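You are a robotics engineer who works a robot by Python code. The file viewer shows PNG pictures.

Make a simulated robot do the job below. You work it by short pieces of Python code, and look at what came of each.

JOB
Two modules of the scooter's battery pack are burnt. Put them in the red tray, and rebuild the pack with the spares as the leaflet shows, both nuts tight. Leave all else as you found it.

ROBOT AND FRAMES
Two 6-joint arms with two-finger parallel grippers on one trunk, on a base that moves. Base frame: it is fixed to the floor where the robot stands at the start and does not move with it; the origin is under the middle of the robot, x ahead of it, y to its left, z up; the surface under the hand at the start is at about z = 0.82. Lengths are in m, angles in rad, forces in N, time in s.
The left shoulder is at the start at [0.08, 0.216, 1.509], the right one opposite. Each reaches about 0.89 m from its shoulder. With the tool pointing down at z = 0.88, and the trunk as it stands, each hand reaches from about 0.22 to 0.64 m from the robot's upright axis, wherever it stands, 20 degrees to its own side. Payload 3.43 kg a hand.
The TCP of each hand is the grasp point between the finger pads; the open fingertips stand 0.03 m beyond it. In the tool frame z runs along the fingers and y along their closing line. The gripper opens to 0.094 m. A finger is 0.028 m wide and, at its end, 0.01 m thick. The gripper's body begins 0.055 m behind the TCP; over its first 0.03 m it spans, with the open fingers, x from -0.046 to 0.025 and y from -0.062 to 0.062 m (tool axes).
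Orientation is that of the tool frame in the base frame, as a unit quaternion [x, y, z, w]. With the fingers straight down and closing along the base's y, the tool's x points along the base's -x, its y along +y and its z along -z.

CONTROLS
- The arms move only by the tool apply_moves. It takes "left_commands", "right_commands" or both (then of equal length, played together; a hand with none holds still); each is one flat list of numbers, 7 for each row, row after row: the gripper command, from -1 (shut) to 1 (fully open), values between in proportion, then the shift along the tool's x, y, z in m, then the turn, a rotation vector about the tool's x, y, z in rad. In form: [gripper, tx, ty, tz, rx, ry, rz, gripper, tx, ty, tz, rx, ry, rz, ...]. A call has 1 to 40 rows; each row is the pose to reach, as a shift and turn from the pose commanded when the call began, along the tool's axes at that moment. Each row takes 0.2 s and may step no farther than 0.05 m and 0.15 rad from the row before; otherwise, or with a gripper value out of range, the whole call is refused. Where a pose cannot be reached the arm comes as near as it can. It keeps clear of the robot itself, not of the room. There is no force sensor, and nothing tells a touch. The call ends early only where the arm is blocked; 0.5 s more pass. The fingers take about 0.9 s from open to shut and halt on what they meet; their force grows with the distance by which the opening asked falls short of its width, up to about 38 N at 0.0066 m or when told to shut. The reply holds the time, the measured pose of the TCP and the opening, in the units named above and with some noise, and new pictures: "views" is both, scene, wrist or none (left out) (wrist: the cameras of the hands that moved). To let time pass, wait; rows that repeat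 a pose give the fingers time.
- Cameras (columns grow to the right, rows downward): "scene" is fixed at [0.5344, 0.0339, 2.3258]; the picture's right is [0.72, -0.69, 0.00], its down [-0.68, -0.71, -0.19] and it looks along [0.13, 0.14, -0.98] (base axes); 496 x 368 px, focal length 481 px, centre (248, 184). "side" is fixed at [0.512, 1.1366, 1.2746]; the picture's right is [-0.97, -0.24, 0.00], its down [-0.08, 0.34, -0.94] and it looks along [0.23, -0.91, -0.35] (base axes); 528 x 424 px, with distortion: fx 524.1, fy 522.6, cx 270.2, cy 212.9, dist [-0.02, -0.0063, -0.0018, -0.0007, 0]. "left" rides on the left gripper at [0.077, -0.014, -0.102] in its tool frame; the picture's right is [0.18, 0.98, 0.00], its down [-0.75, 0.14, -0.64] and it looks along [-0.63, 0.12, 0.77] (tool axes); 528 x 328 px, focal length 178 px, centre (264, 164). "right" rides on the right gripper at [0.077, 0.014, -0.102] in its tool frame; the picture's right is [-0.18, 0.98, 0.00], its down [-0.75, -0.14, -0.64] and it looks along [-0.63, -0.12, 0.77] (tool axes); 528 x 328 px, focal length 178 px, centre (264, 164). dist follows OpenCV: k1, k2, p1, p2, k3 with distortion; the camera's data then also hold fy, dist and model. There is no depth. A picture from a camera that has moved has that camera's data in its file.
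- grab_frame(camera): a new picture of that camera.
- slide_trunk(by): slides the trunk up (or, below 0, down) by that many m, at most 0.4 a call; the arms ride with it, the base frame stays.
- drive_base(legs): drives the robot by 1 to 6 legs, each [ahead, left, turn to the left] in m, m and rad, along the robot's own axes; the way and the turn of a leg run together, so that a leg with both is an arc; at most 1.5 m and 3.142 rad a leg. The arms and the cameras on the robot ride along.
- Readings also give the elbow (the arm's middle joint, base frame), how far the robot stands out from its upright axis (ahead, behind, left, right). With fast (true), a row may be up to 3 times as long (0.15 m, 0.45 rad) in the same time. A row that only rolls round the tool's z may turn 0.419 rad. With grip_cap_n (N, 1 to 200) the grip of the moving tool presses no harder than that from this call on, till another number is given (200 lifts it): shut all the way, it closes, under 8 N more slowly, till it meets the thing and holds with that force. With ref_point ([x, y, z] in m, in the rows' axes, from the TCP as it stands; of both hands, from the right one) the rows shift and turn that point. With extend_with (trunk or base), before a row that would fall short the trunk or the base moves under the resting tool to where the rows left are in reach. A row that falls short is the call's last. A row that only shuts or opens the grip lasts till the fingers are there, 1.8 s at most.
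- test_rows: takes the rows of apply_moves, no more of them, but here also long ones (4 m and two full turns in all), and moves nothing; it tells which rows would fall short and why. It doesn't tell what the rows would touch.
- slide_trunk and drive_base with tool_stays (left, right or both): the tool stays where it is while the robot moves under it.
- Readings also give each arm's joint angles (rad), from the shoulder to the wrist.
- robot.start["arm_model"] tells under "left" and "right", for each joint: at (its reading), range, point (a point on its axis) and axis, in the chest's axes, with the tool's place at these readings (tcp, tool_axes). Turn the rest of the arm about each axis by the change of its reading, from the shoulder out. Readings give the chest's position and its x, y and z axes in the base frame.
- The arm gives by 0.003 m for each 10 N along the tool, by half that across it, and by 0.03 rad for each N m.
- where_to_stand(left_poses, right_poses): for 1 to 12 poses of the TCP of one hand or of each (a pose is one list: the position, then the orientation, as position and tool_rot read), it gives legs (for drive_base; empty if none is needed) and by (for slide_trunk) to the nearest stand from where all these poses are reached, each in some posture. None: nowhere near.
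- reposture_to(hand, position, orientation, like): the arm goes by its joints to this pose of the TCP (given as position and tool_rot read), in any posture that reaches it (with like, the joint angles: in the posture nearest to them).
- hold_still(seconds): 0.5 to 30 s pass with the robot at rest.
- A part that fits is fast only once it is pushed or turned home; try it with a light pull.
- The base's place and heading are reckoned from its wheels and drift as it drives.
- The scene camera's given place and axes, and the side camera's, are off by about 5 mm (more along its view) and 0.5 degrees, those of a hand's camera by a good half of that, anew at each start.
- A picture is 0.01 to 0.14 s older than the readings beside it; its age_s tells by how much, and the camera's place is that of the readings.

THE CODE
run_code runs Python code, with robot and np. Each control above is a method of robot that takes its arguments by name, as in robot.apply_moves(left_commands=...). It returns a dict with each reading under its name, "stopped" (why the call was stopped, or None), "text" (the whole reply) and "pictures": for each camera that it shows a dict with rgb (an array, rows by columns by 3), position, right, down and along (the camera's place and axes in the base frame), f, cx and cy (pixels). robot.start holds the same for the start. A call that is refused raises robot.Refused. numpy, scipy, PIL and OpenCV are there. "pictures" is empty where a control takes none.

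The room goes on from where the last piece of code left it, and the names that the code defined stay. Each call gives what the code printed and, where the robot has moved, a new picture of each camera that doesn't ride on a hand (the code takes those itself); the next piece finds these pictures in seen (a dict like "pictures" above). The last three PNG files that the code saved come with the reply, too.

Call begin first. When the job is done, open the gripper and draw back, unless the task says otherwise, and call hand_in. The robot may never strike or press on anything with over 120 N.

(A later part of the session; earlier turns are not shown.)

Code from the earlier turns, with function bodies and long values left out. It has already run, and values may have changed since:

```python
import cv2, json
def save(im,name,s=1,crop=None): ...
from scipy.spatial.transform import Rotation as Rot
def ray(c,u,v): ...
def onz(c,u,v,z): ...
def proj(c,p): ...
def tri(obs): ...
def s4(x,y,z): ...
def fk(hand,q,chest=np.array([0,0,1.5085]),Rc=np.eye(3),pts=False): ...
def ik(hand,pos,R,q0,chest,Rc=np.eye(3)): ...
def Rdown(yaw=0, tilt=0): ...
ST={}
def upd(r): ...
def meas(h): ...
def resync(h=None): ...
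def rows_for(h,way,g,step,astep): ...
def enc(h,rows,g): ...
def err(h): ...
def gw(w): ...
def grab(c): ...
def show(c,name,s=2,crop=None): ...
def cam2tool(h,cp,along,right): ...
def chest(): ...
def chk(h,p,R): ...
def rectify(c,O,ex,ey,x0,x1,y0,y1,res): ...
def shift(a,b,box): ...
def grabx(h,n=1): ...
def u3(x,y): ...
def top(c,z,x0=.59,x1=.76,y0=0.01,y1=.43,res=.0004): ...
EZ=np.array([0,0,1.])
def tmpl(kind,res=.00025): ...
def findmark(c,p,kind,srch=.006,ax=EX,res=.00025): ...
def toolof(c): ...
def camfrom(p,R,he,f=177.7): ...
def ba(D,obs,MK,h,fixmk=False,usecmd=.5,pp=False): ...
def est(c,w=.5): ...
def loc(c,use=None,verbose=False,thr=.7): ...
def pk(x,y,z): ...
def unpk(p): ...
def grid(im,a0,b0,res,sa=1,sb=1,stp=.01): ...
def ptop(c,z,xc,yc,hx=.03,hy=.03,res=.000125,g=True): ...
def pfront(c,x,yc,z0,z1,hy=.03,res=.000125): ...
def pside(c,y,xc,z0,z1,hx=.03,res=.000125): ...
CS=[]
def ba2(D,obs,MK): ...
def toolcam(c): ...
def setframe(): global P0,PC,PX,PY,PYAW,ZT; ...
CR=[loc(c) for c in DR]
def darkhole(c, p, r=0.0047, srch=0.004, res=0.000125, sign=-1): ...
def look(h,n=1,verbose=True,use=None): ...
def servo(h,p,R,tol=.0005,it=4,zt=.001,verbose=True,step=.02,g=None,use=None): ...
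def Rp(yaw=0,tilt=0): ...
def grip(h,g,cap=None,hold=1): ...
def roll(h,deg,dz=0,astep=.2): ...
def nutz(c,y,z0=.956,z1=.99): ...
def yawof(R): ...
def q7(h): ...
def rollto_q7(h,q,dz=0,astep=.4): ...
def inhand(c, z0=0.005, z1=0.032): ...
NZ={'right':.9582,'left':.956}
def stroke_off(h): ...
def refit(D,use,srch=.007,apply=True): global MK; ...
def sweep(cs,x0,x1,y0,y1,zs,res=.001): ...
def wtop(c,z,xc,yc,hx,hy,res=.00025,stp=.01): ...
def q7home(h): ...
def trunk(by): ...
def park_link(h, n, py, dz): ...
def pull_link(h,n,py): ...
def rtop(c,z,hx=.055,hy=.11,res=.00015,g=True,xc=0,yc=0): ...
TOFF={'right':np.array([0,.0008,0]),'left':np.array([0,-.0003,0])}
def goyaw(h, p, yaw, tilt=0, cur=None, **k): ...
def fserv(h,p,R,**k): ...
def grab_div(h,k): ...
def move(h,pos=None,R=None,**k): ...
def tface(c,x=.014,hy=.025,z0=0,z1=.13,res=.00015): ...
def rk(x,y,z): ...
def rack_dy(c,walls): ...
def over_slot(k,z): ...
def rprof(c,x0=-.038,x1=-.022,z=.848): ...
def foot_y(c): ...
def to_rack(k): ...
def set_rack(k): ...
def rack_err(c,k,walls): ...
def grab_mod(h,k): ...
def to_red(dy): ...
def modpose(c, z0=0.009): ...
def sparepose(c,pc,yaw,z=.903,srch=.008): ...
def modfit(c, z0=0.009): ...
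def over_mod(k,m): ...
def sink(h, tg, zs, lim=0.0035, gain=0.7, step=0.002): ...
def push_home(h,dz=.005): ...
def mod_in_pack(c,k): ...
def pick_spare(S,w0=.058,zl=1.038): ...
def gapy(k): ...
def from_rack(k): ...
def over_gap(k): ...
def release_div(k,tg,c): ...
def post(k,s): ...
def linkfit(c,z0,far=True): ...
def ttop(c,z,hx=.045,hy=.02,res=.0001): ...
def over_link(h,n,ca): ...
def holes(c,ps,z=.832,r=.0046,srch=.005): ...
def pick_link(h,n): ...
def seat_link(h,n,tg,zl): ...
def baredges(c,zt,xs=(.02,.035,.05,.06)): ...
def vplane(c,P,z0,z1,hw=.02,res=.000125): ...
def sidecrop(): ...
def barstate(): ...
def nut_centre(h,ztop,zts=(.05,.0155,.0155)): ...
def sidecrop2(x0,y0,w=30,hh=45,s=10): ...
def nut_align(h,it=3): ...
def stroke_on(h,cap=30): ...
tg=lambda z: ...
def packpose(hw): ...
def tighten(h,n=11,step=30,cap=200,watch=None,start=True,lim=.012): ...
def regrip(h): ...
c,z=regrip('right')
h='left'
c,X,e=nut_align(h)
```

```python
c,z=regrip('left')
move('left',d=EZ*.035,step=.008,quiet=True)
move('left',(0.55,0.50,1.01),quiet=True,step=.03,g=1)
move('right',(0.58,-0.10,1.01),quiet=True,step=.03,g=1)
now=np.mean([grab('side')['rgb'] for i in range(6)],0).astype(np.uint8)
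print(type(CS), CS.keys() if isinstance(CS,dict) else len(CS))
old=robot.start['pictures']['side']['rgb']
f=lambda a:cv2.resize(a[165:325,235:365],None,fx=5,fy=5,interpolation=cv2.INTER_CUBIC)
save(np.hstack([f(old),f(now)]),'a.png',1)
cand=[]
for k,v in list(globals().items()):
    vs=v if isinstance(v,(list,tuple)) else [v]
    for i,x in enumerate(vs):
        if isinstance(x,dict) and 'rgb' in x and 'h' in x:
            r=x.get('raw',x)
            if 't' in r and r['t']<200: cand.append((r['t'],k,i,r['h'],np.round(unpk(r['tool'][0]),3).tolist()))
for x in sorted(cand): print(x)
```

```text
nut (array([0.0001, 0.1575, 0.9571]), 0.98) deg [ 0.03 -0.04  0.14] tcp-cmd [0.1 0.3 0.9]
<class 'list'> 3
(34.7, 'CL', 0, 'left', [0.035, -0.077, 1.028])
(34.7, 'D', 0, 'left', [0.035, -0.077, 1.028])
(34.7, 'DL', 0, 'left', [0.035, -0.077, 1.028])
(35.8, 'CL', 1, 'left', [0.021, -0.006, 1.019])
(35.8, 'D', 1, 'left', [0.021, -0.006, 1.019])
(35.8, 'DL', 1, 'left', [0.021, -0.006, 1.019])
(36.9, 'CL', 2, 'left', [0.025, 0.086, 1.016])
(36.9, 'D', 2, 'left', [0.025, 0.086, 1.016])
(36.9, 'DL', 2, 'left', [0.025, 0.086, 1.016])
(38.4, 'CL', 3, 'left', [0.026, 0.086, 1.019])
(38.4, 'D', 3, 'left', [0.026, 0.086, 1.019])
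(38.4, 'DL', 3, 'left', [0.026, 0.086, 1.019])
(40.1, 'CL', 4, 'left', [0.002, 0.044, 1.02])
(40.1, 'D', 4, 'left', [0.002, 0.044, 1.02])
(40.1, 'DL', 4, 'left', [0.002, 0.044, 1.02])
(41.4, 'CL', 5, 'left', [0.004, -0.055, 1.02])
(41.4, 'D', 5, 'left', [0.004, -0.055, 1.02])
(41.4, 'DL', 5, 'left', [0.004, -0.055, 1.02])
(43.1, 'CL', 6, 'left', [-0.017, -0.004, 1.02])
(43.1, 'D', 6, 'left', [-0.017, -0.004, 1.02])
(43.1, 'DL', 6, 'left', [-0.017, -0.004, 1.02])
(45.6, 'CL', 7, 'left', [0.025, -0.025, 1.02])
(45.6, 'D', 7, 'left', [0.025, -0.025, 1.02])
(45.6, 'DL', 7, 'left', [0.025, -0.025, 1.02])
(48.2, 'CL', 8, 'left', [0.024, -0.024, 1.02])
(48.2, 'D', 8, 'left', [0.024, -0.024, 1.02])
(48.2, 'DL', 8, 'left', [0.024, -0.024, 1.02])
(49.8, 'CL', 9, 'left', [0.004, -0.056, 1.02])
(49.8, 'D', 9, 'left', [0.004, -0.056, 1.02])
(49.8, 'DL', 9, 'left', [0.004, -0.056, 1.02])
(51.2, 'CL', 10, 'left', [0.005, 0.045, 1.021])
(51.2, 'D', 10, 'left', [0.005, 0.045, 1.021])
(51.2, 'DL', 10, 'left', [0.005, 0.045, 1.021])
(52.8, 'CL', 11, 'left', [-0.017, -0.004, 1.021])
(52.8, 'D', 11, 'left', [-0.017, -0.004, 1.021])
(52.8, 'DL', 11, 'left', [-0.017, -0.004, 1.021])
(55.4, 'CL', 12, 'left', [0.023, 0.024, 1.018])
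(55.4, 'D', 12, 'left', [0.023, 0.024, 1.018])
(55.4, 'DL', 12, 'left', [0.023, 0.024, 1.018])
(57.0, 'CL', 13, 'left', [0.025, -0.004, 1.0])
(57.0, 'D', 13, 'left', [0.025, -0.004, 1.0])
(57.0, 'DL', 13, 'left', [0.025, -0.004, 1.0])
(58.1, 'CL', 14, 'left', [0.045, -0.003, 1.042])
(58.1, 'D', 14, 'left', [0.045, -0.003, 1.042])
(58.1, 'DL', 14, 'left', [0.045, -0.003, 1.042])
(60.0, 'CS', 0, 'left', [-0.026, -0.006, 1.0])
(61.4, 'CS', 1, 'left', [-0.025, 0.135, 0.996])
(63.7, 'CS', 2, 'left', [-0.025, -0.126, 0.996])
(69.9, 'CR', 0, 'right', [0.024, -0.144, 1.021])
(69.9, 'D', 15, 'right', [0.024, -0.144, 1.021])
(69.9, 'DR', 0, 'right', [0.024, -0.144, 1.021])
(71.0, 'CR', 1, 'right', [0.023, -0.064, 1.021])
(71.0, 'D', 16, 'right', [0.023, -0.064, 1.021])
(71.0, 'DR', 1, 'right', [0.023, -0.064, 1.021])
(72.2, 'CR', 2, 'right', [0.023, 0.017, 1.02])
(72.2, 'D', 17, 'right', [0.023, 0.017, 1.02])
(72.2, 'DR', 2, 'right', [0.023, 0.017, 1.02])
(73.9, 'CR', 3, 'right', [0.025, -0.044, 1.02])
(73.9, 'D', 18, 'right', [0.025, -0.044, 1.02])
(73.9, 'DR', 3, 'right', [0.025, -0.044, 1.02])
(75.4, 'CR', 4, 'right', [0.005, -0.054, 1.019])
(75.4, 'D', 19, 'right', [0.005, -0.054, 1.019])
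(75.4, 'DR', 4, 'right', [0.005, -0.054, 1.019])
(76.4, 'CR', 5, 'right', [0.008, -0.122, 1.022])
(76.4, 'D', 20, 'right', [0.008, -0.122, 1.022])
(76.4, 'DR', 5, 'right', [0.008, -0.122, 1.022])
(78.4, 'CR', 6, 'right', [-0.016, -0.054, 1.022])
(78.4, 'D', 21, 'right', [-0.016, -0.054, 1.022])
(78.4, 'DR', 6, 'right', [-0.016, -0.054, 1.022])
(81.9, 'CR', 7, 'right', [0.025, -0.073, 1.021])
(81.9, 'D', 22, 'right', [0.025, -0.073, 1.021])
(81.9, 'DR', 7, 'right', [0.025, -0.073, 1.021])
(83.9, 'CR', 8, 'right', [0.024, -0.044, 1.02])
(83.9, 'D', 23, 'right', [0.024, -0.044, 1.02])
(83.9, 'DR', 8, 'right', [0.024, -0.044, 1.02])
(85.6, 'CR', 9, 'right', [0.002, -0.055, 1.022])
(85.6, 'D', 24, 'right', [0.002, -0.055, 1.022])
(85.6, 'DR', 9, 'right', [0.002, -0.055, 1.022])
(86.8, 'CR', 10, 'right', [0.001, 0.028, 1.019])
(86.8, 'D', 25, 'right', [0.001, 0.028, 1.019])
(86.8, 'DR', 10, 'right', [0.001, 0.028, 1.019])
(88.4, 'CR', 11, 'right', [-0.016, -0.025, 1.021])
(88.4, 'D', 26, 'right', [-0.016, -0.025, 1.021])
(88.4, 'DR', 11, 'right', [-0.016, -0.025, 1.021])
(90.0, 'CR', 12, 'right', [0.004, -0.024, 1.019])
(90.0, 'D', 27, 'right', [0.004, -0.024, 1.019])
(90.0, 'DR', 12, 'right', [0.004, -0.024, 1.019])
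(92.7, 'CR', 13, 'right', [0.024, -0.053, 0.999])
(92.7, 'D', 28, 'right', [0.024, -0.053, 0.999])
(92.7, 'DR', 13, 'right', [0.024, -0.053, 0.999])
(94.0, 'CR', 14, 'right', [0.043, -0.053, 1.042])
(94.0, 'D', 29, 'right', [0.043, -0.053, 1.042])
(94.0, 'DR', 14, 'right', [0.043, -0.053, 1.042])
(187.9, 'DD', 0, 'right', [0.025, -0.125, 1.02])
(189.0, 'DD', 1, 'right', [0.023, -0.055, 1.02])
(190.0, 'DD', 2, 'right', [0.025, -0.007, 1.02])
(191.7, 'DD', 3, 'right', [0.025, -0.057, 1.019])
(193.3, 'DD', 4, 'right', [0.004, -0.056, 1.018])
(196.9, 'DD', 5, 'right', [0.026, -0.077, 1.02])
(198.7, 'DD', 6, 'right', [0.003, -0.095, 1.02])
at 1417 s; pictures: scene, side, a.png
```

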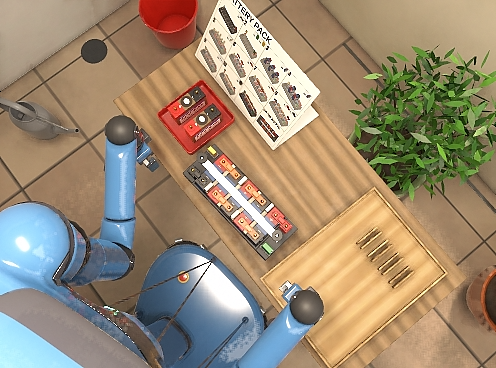

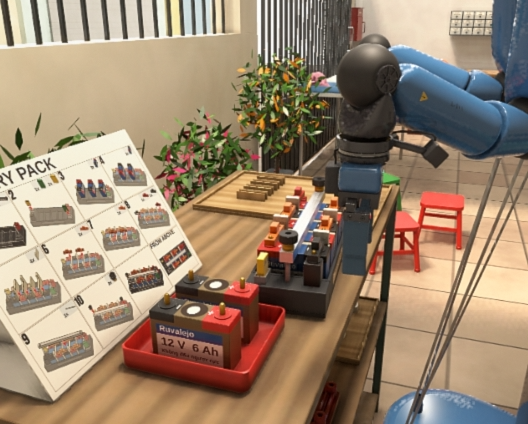

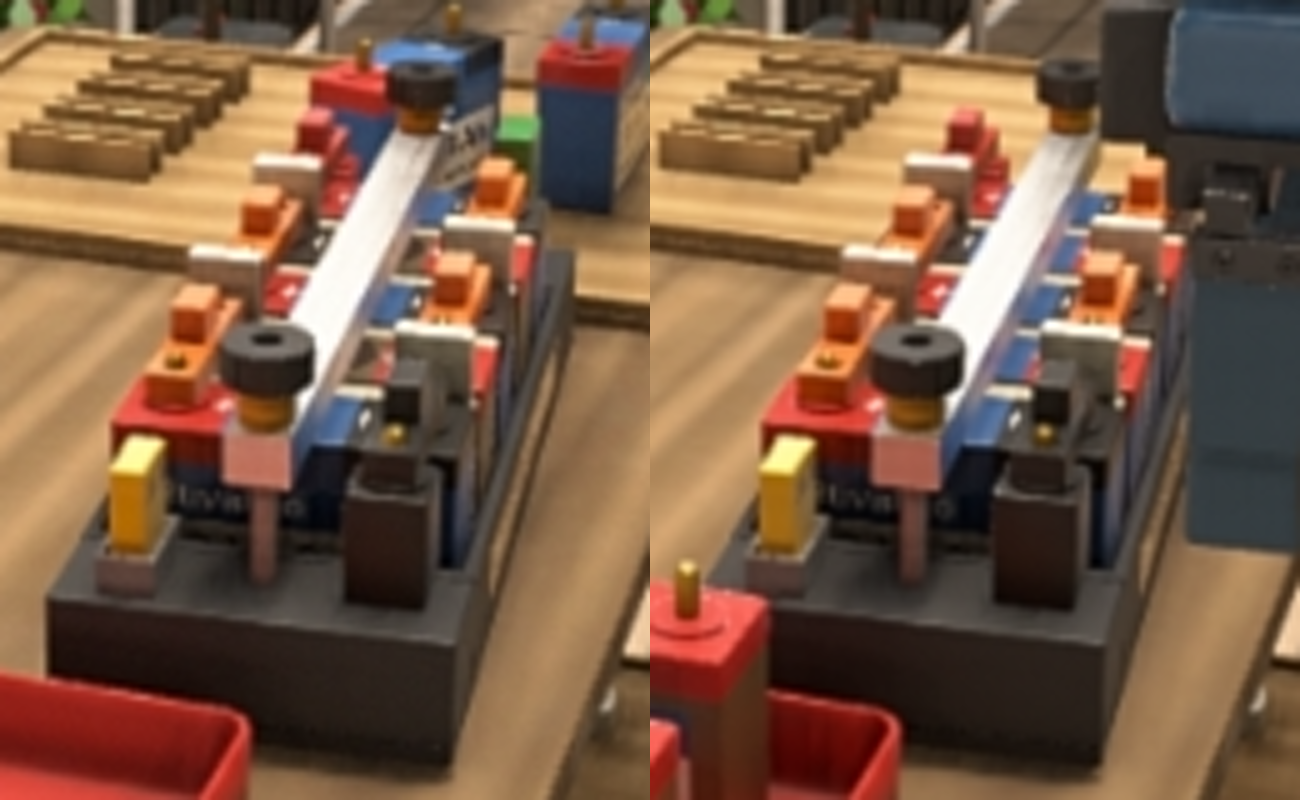

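```python
f=lambda a:cv2.resize(a[170:200,305:335],None,fx=16,fy=16,interpolation=cv2.INTER_CUBIC)
save(np.hstack([f(old),f(now)]),'a.png',1)
move('right',(0.60,-0.05,1.01),quiet=True)
if ST['chest position'][2]<1.50: trunk(1.506-ST['chest position'][2])
rows=[]
for k in (0,5,13):
    o=CR[k];raw=o.get('raw',o)
    co=loc(raw,use=[6,7,8,9])
    tp,tR=co['p'],co['R']
    print(k,np.round(unpk(tp),4),np.round(np.degrees(Rot.from_matrix(tR@Rp(0).T).as_rotvec()),1),raw.get('w'))
    servo('right',tp,raw['cmd'][1],it=2,verbose=False,g=1)
    cn=look('right',3,verbose=False,use=[6,7,8,9])
    print('  old',nutz(co,-.157,.955,.961),co['n'],'new',nutz(cn,-.157,.955,.961),cn['n'])
    rows.append(np.hstack([vplane(co,pk(0,-.157,0),.905,.975,hw=.025),vplane(cn,pk(0,-.157,0),.905,.975,hw=.025)]))
save(np.hstack(rows[:2]),'b.png',1)
```

```text
trunk [0.2422, 0.0875, 1.5063] None
0 [ 0.025  -0.1448  1.0186] [0.  0.  0.2] 0.0939
  old (array([-0.0003, -0.1576,  0.96  ]), 0.67) 4 new (array([-0.0004, -0.1577,  0.9591]), 0.7) 3
5 [ 0.0062 -0.1236  1.0199] [  0.1  -0.  -89.5] 0.0939
  old (array([-0.0002, -0.157 ,  0.9576]), 0.96) 4 new (array([-0.0001, -0.157 ,  0.9575]), 0.96) 3
13 [ 0.0246 -0.055   0.9978] [ -0.1 -18.    0. ] 0.0939
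  old (array([-0.0003, -0.1572,  0.9562]), 0.99) 2 new (array([-0.0004, -0.1573,  0.9553]), 0.99) 2
at 1430 s; pictures: scene, side, a.png, b.png
```

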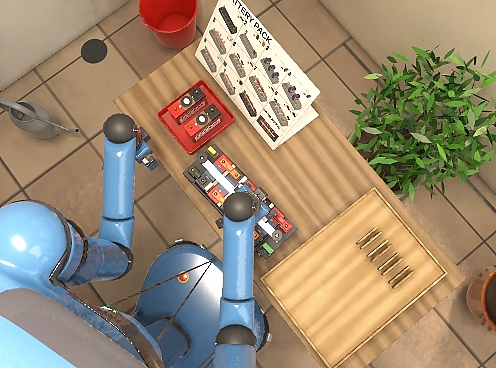

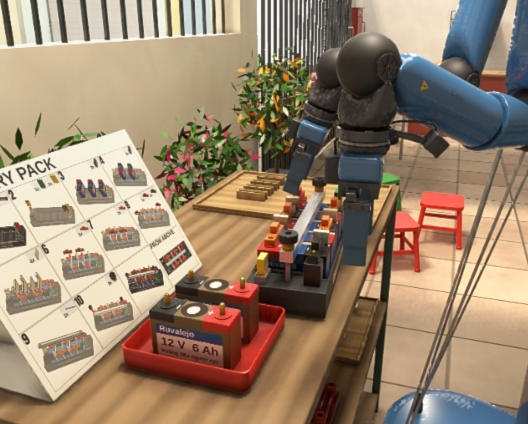

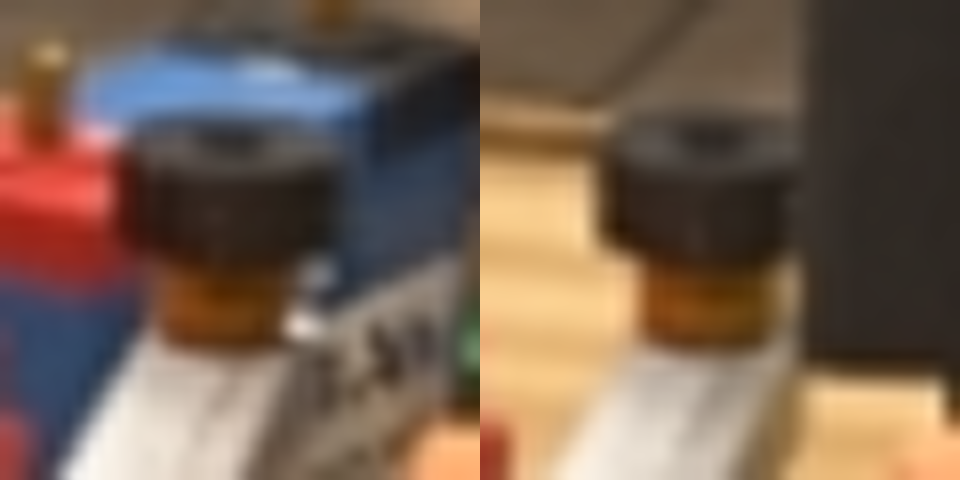

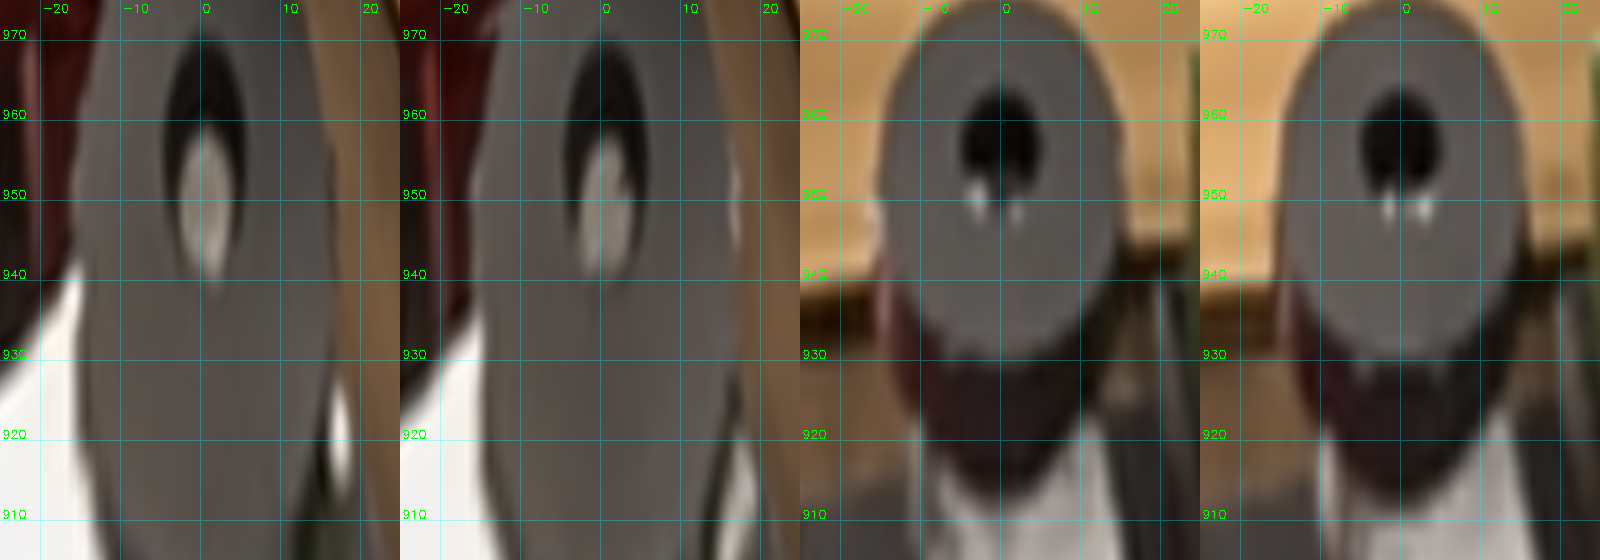

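```python
move('right',d=EZ*.02,quiet=True)
move('right',pk(-.06,-.06,1.03),Rp(0),quiet=True,step=.02)
cf=look('right',3,verbose=False);show(cf,'c.png',2)
move('right',(0.56,-0.12,1.03),Rp(0),quiet=True,step=.03,g=1)
move('left',(0.50,0.46,1.03),quiet=True,step=.03,g=1)
r=upd(robot.hold_still(seconds=2))
sc=np.mean([grab('scene')['rgb'] for i in range(4)],0).astype(np.uint8)
so=robot.start['pictures']['scene']['rgb']
g=lambda a:cv2.resize(a[0:368,100:470],None,fx=2.1,fy=2.1,interpolation=cv2.INTER_CUBIC)
save(np.hstack([g(so),g(sc)]),'a.png',1)
now=np.mean([grab('side')['rgb'] for i in range(4)],0).astype(np.uint8)
g=lambda a:cv2.resize(a[110:424,0:420],None,fx=1.85,fy=1.85,interpolation=cv2.INTER_CUBIC)
save(np.hstack([g(old),g(now)]),'b.png',1)
print(ST['left_grip_width'],ST['right_grip_width'],meas('left')[0],meas('right')[0])
```

```text
BIG ERR clock: 1435.6
left_position: [0.5145, 0.4695, 1.0264]
left_tool_rot: [0.005, 1.0, 0.0, -0.002]
left_grip_width: 0.0937
left_joint angles: [0.717, -0.25, 0.0, 2.211, -0.003, -1.963, -0.726]
left_elbow: [0.2809, 0.2692, 1.1463]
left hand out of reach, approached as far as the arm can: row 3 (row 3: the arm would meet the robot's body; short by 0.016 m and 0.0 rad)
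right_position: [0.5594, -0.1215, 1.0311]
right_tool_rot: [0.003, 1.0, -0.002, 0.003]
right_grip_width: 0.0938
right_joint angles: [-0.033, -0.298, 0.0, 2.264, -0.003, -1.958, 0.035]
right_elbow: [0.2505, -0.1292, 1.1473]
left joints allow a turn about the tool's z of: [2.269, -3.665]
trunk travel left (down, up): [-0.838, 0.002]
robot x, y, heading: [0.2426, 0.0899, -0.003]
stands out: [0.363, 0.407, 0.445, 0.38]
chest position: [0.2419, 0.0889, 1.5059]
chest axes: [[1.0, -0.002, -0.0005], [0.002, 1.0, -0.0004], [0.0005, 0.0004, 1.0]]
["left hand out of reach, approached as far as the arm can: row 3 (row 3: the arm would meet the robot's body; short by 0.016 m and 0.0 rad)"]
Traceback (most recent call last):
  File "code121", line 5, in <module>
    move('left',(0.50,0.46,1.03),quiet=True,step=.03,g=1)
    ~~~~^^^^^^^^^^^^^^^^^^^^^^^^^^^^^^^^^^^^^^^^^^^^^^^^^
  File "code41", line 11, in move
    print([l for l in r['text'].split('\n') if 'out of reach' in l]);resync(h);NB[h]=1;raise RuntimeError('short')
                                                                                       ^^^^^^^^^^^^^^^^^^^^^^^^^^^
RuntimeError: short
at 1436 s; pictures: scene, side, c.png
```

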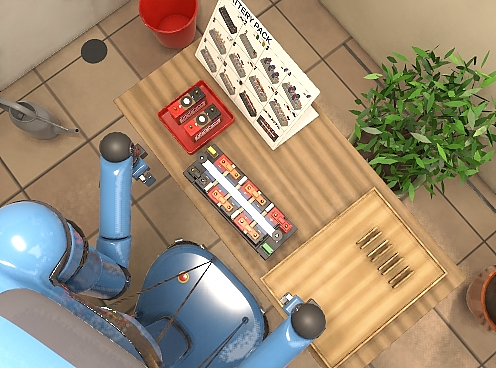

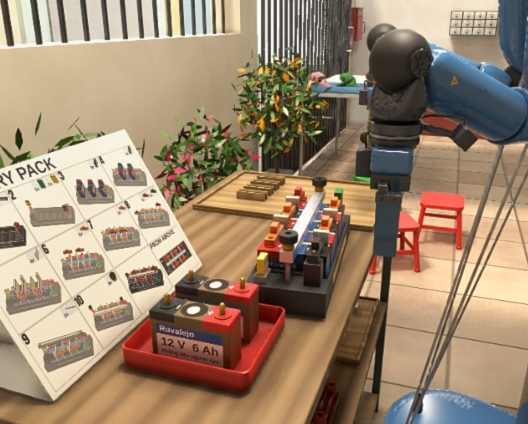

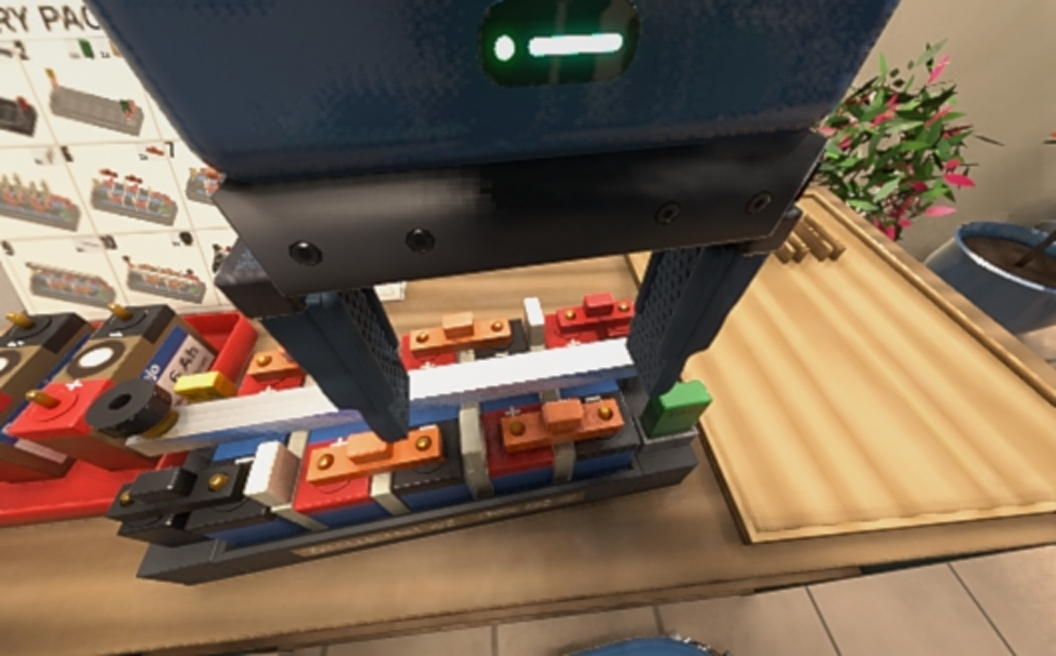

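```python
move('left',(0.54,0.53,1.02),quiet=True,step=.02,g=1)
r=upd(robot.hold_still(seconds=2))
sc=np.mean([grab('scene')['rgb'] for i in range(4)],0).astype(np.uint8)
so=robot.start['pictures']['scene']['rgb']
g=lambda a:cv2.resize(a[0:368,100:470],None,fx=2.1,fy=2.1,interpolation=cv2.INTER_CUBIC)
save(np.hstack([g(so),g(sc)]),'a.png',1)
now=np.mean([grab('side')['rgb'] for i in range(4)],0).astype(np.uint8)
g=lambda a:cv2.resize(a[110:424,0:420],None,fx=1.85,fy=1.85,interpolation=cv2.INTER_CUBIC)
save(np.hstack([g(old),g(now)]),'b.png',1)
print(ST['left_grip_width'],ST['right_grip_width'],meas('left')[0],meas('right')[0])
```

```text
0.0937 0.0938 [0.5394 0.5307 1.0227] [ 0.559  -0.1218  1.0311]
at 1439 s; pictures: scene, side, a.png, b.png
```

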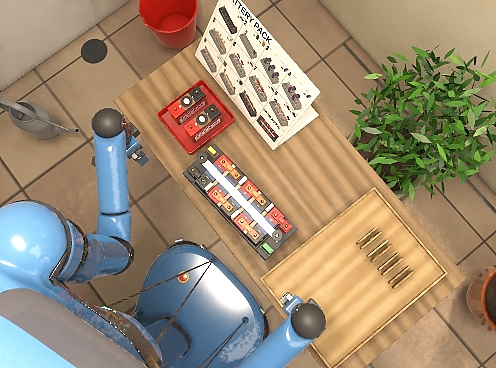

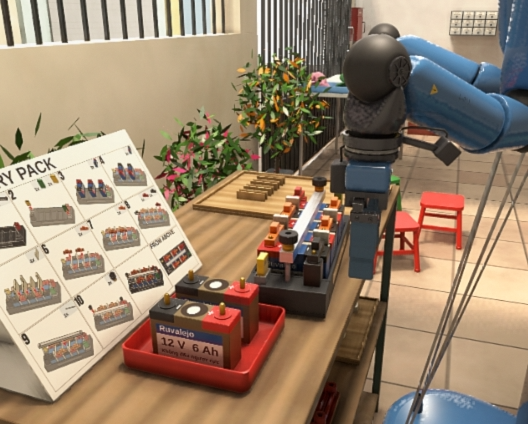

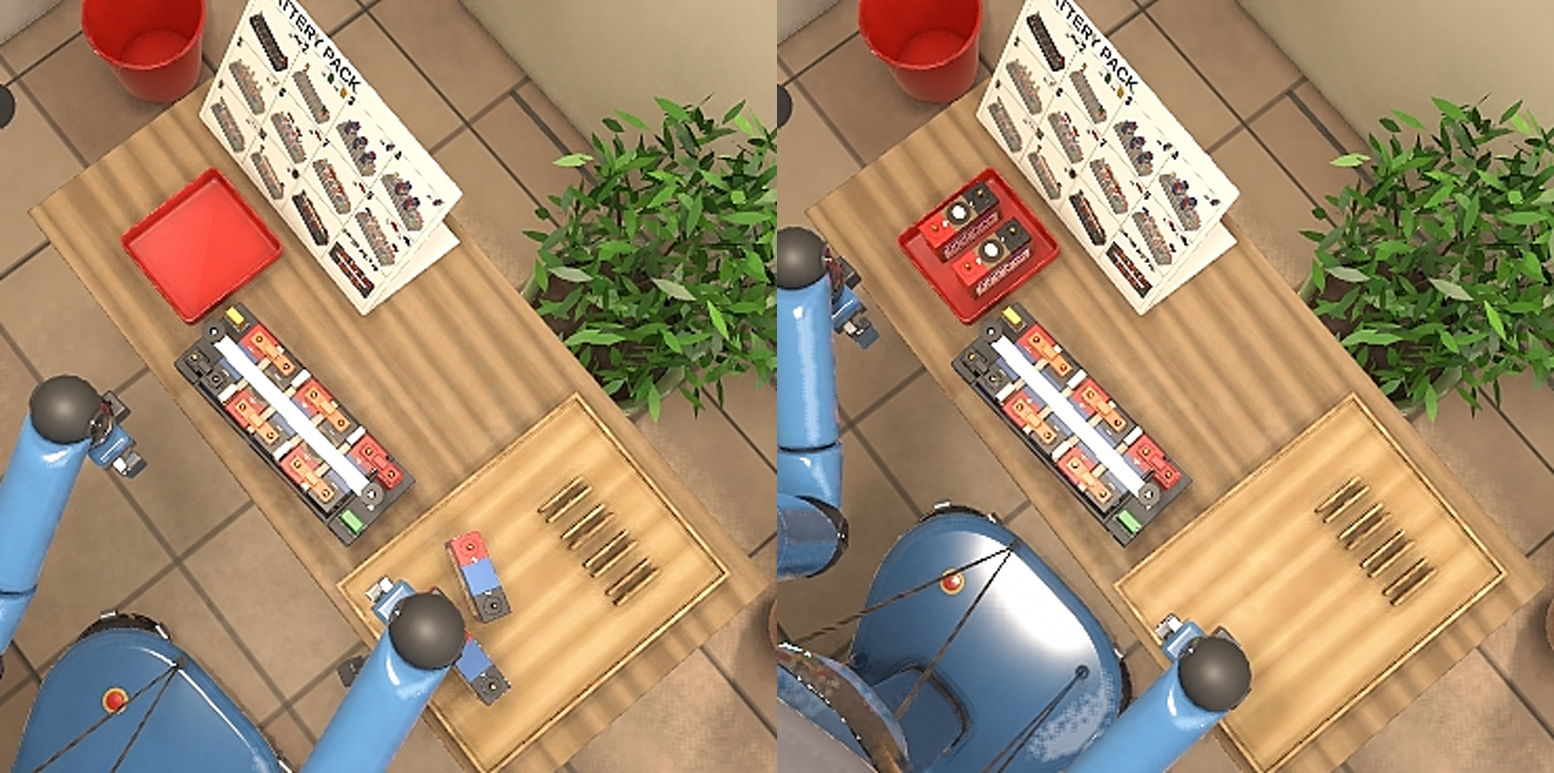

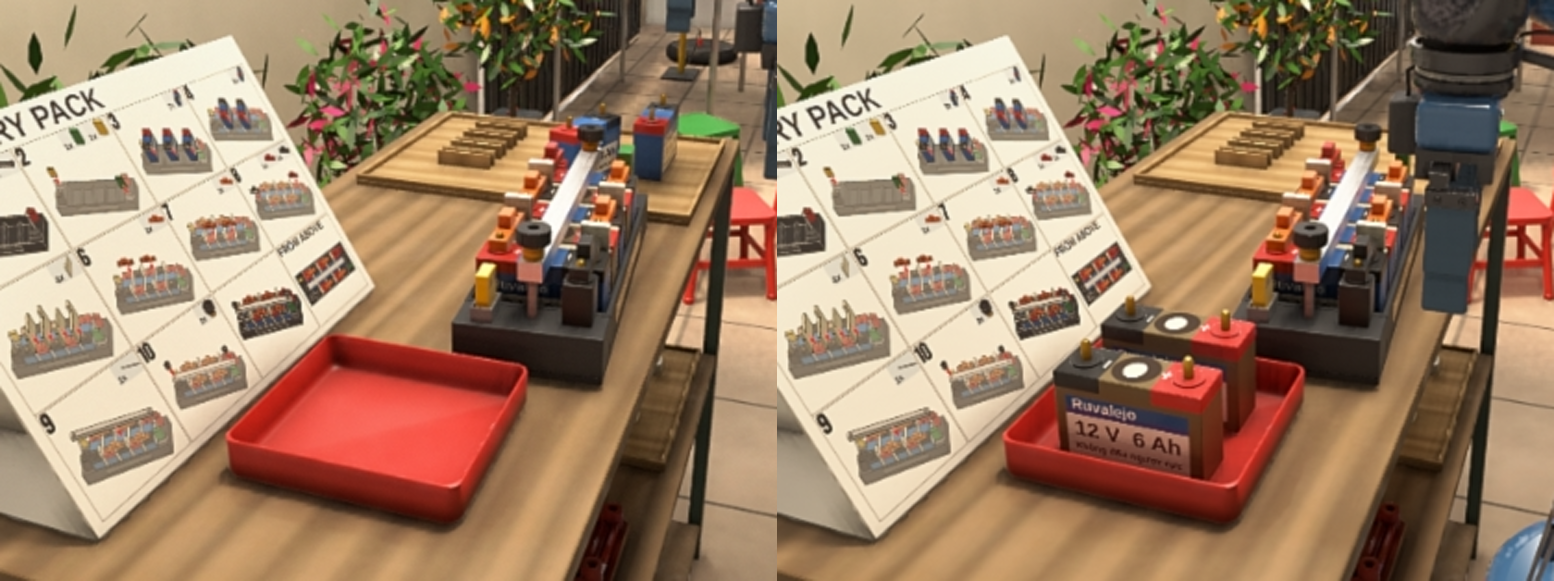

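Request:
hand_in()

```text
Handed in.
```

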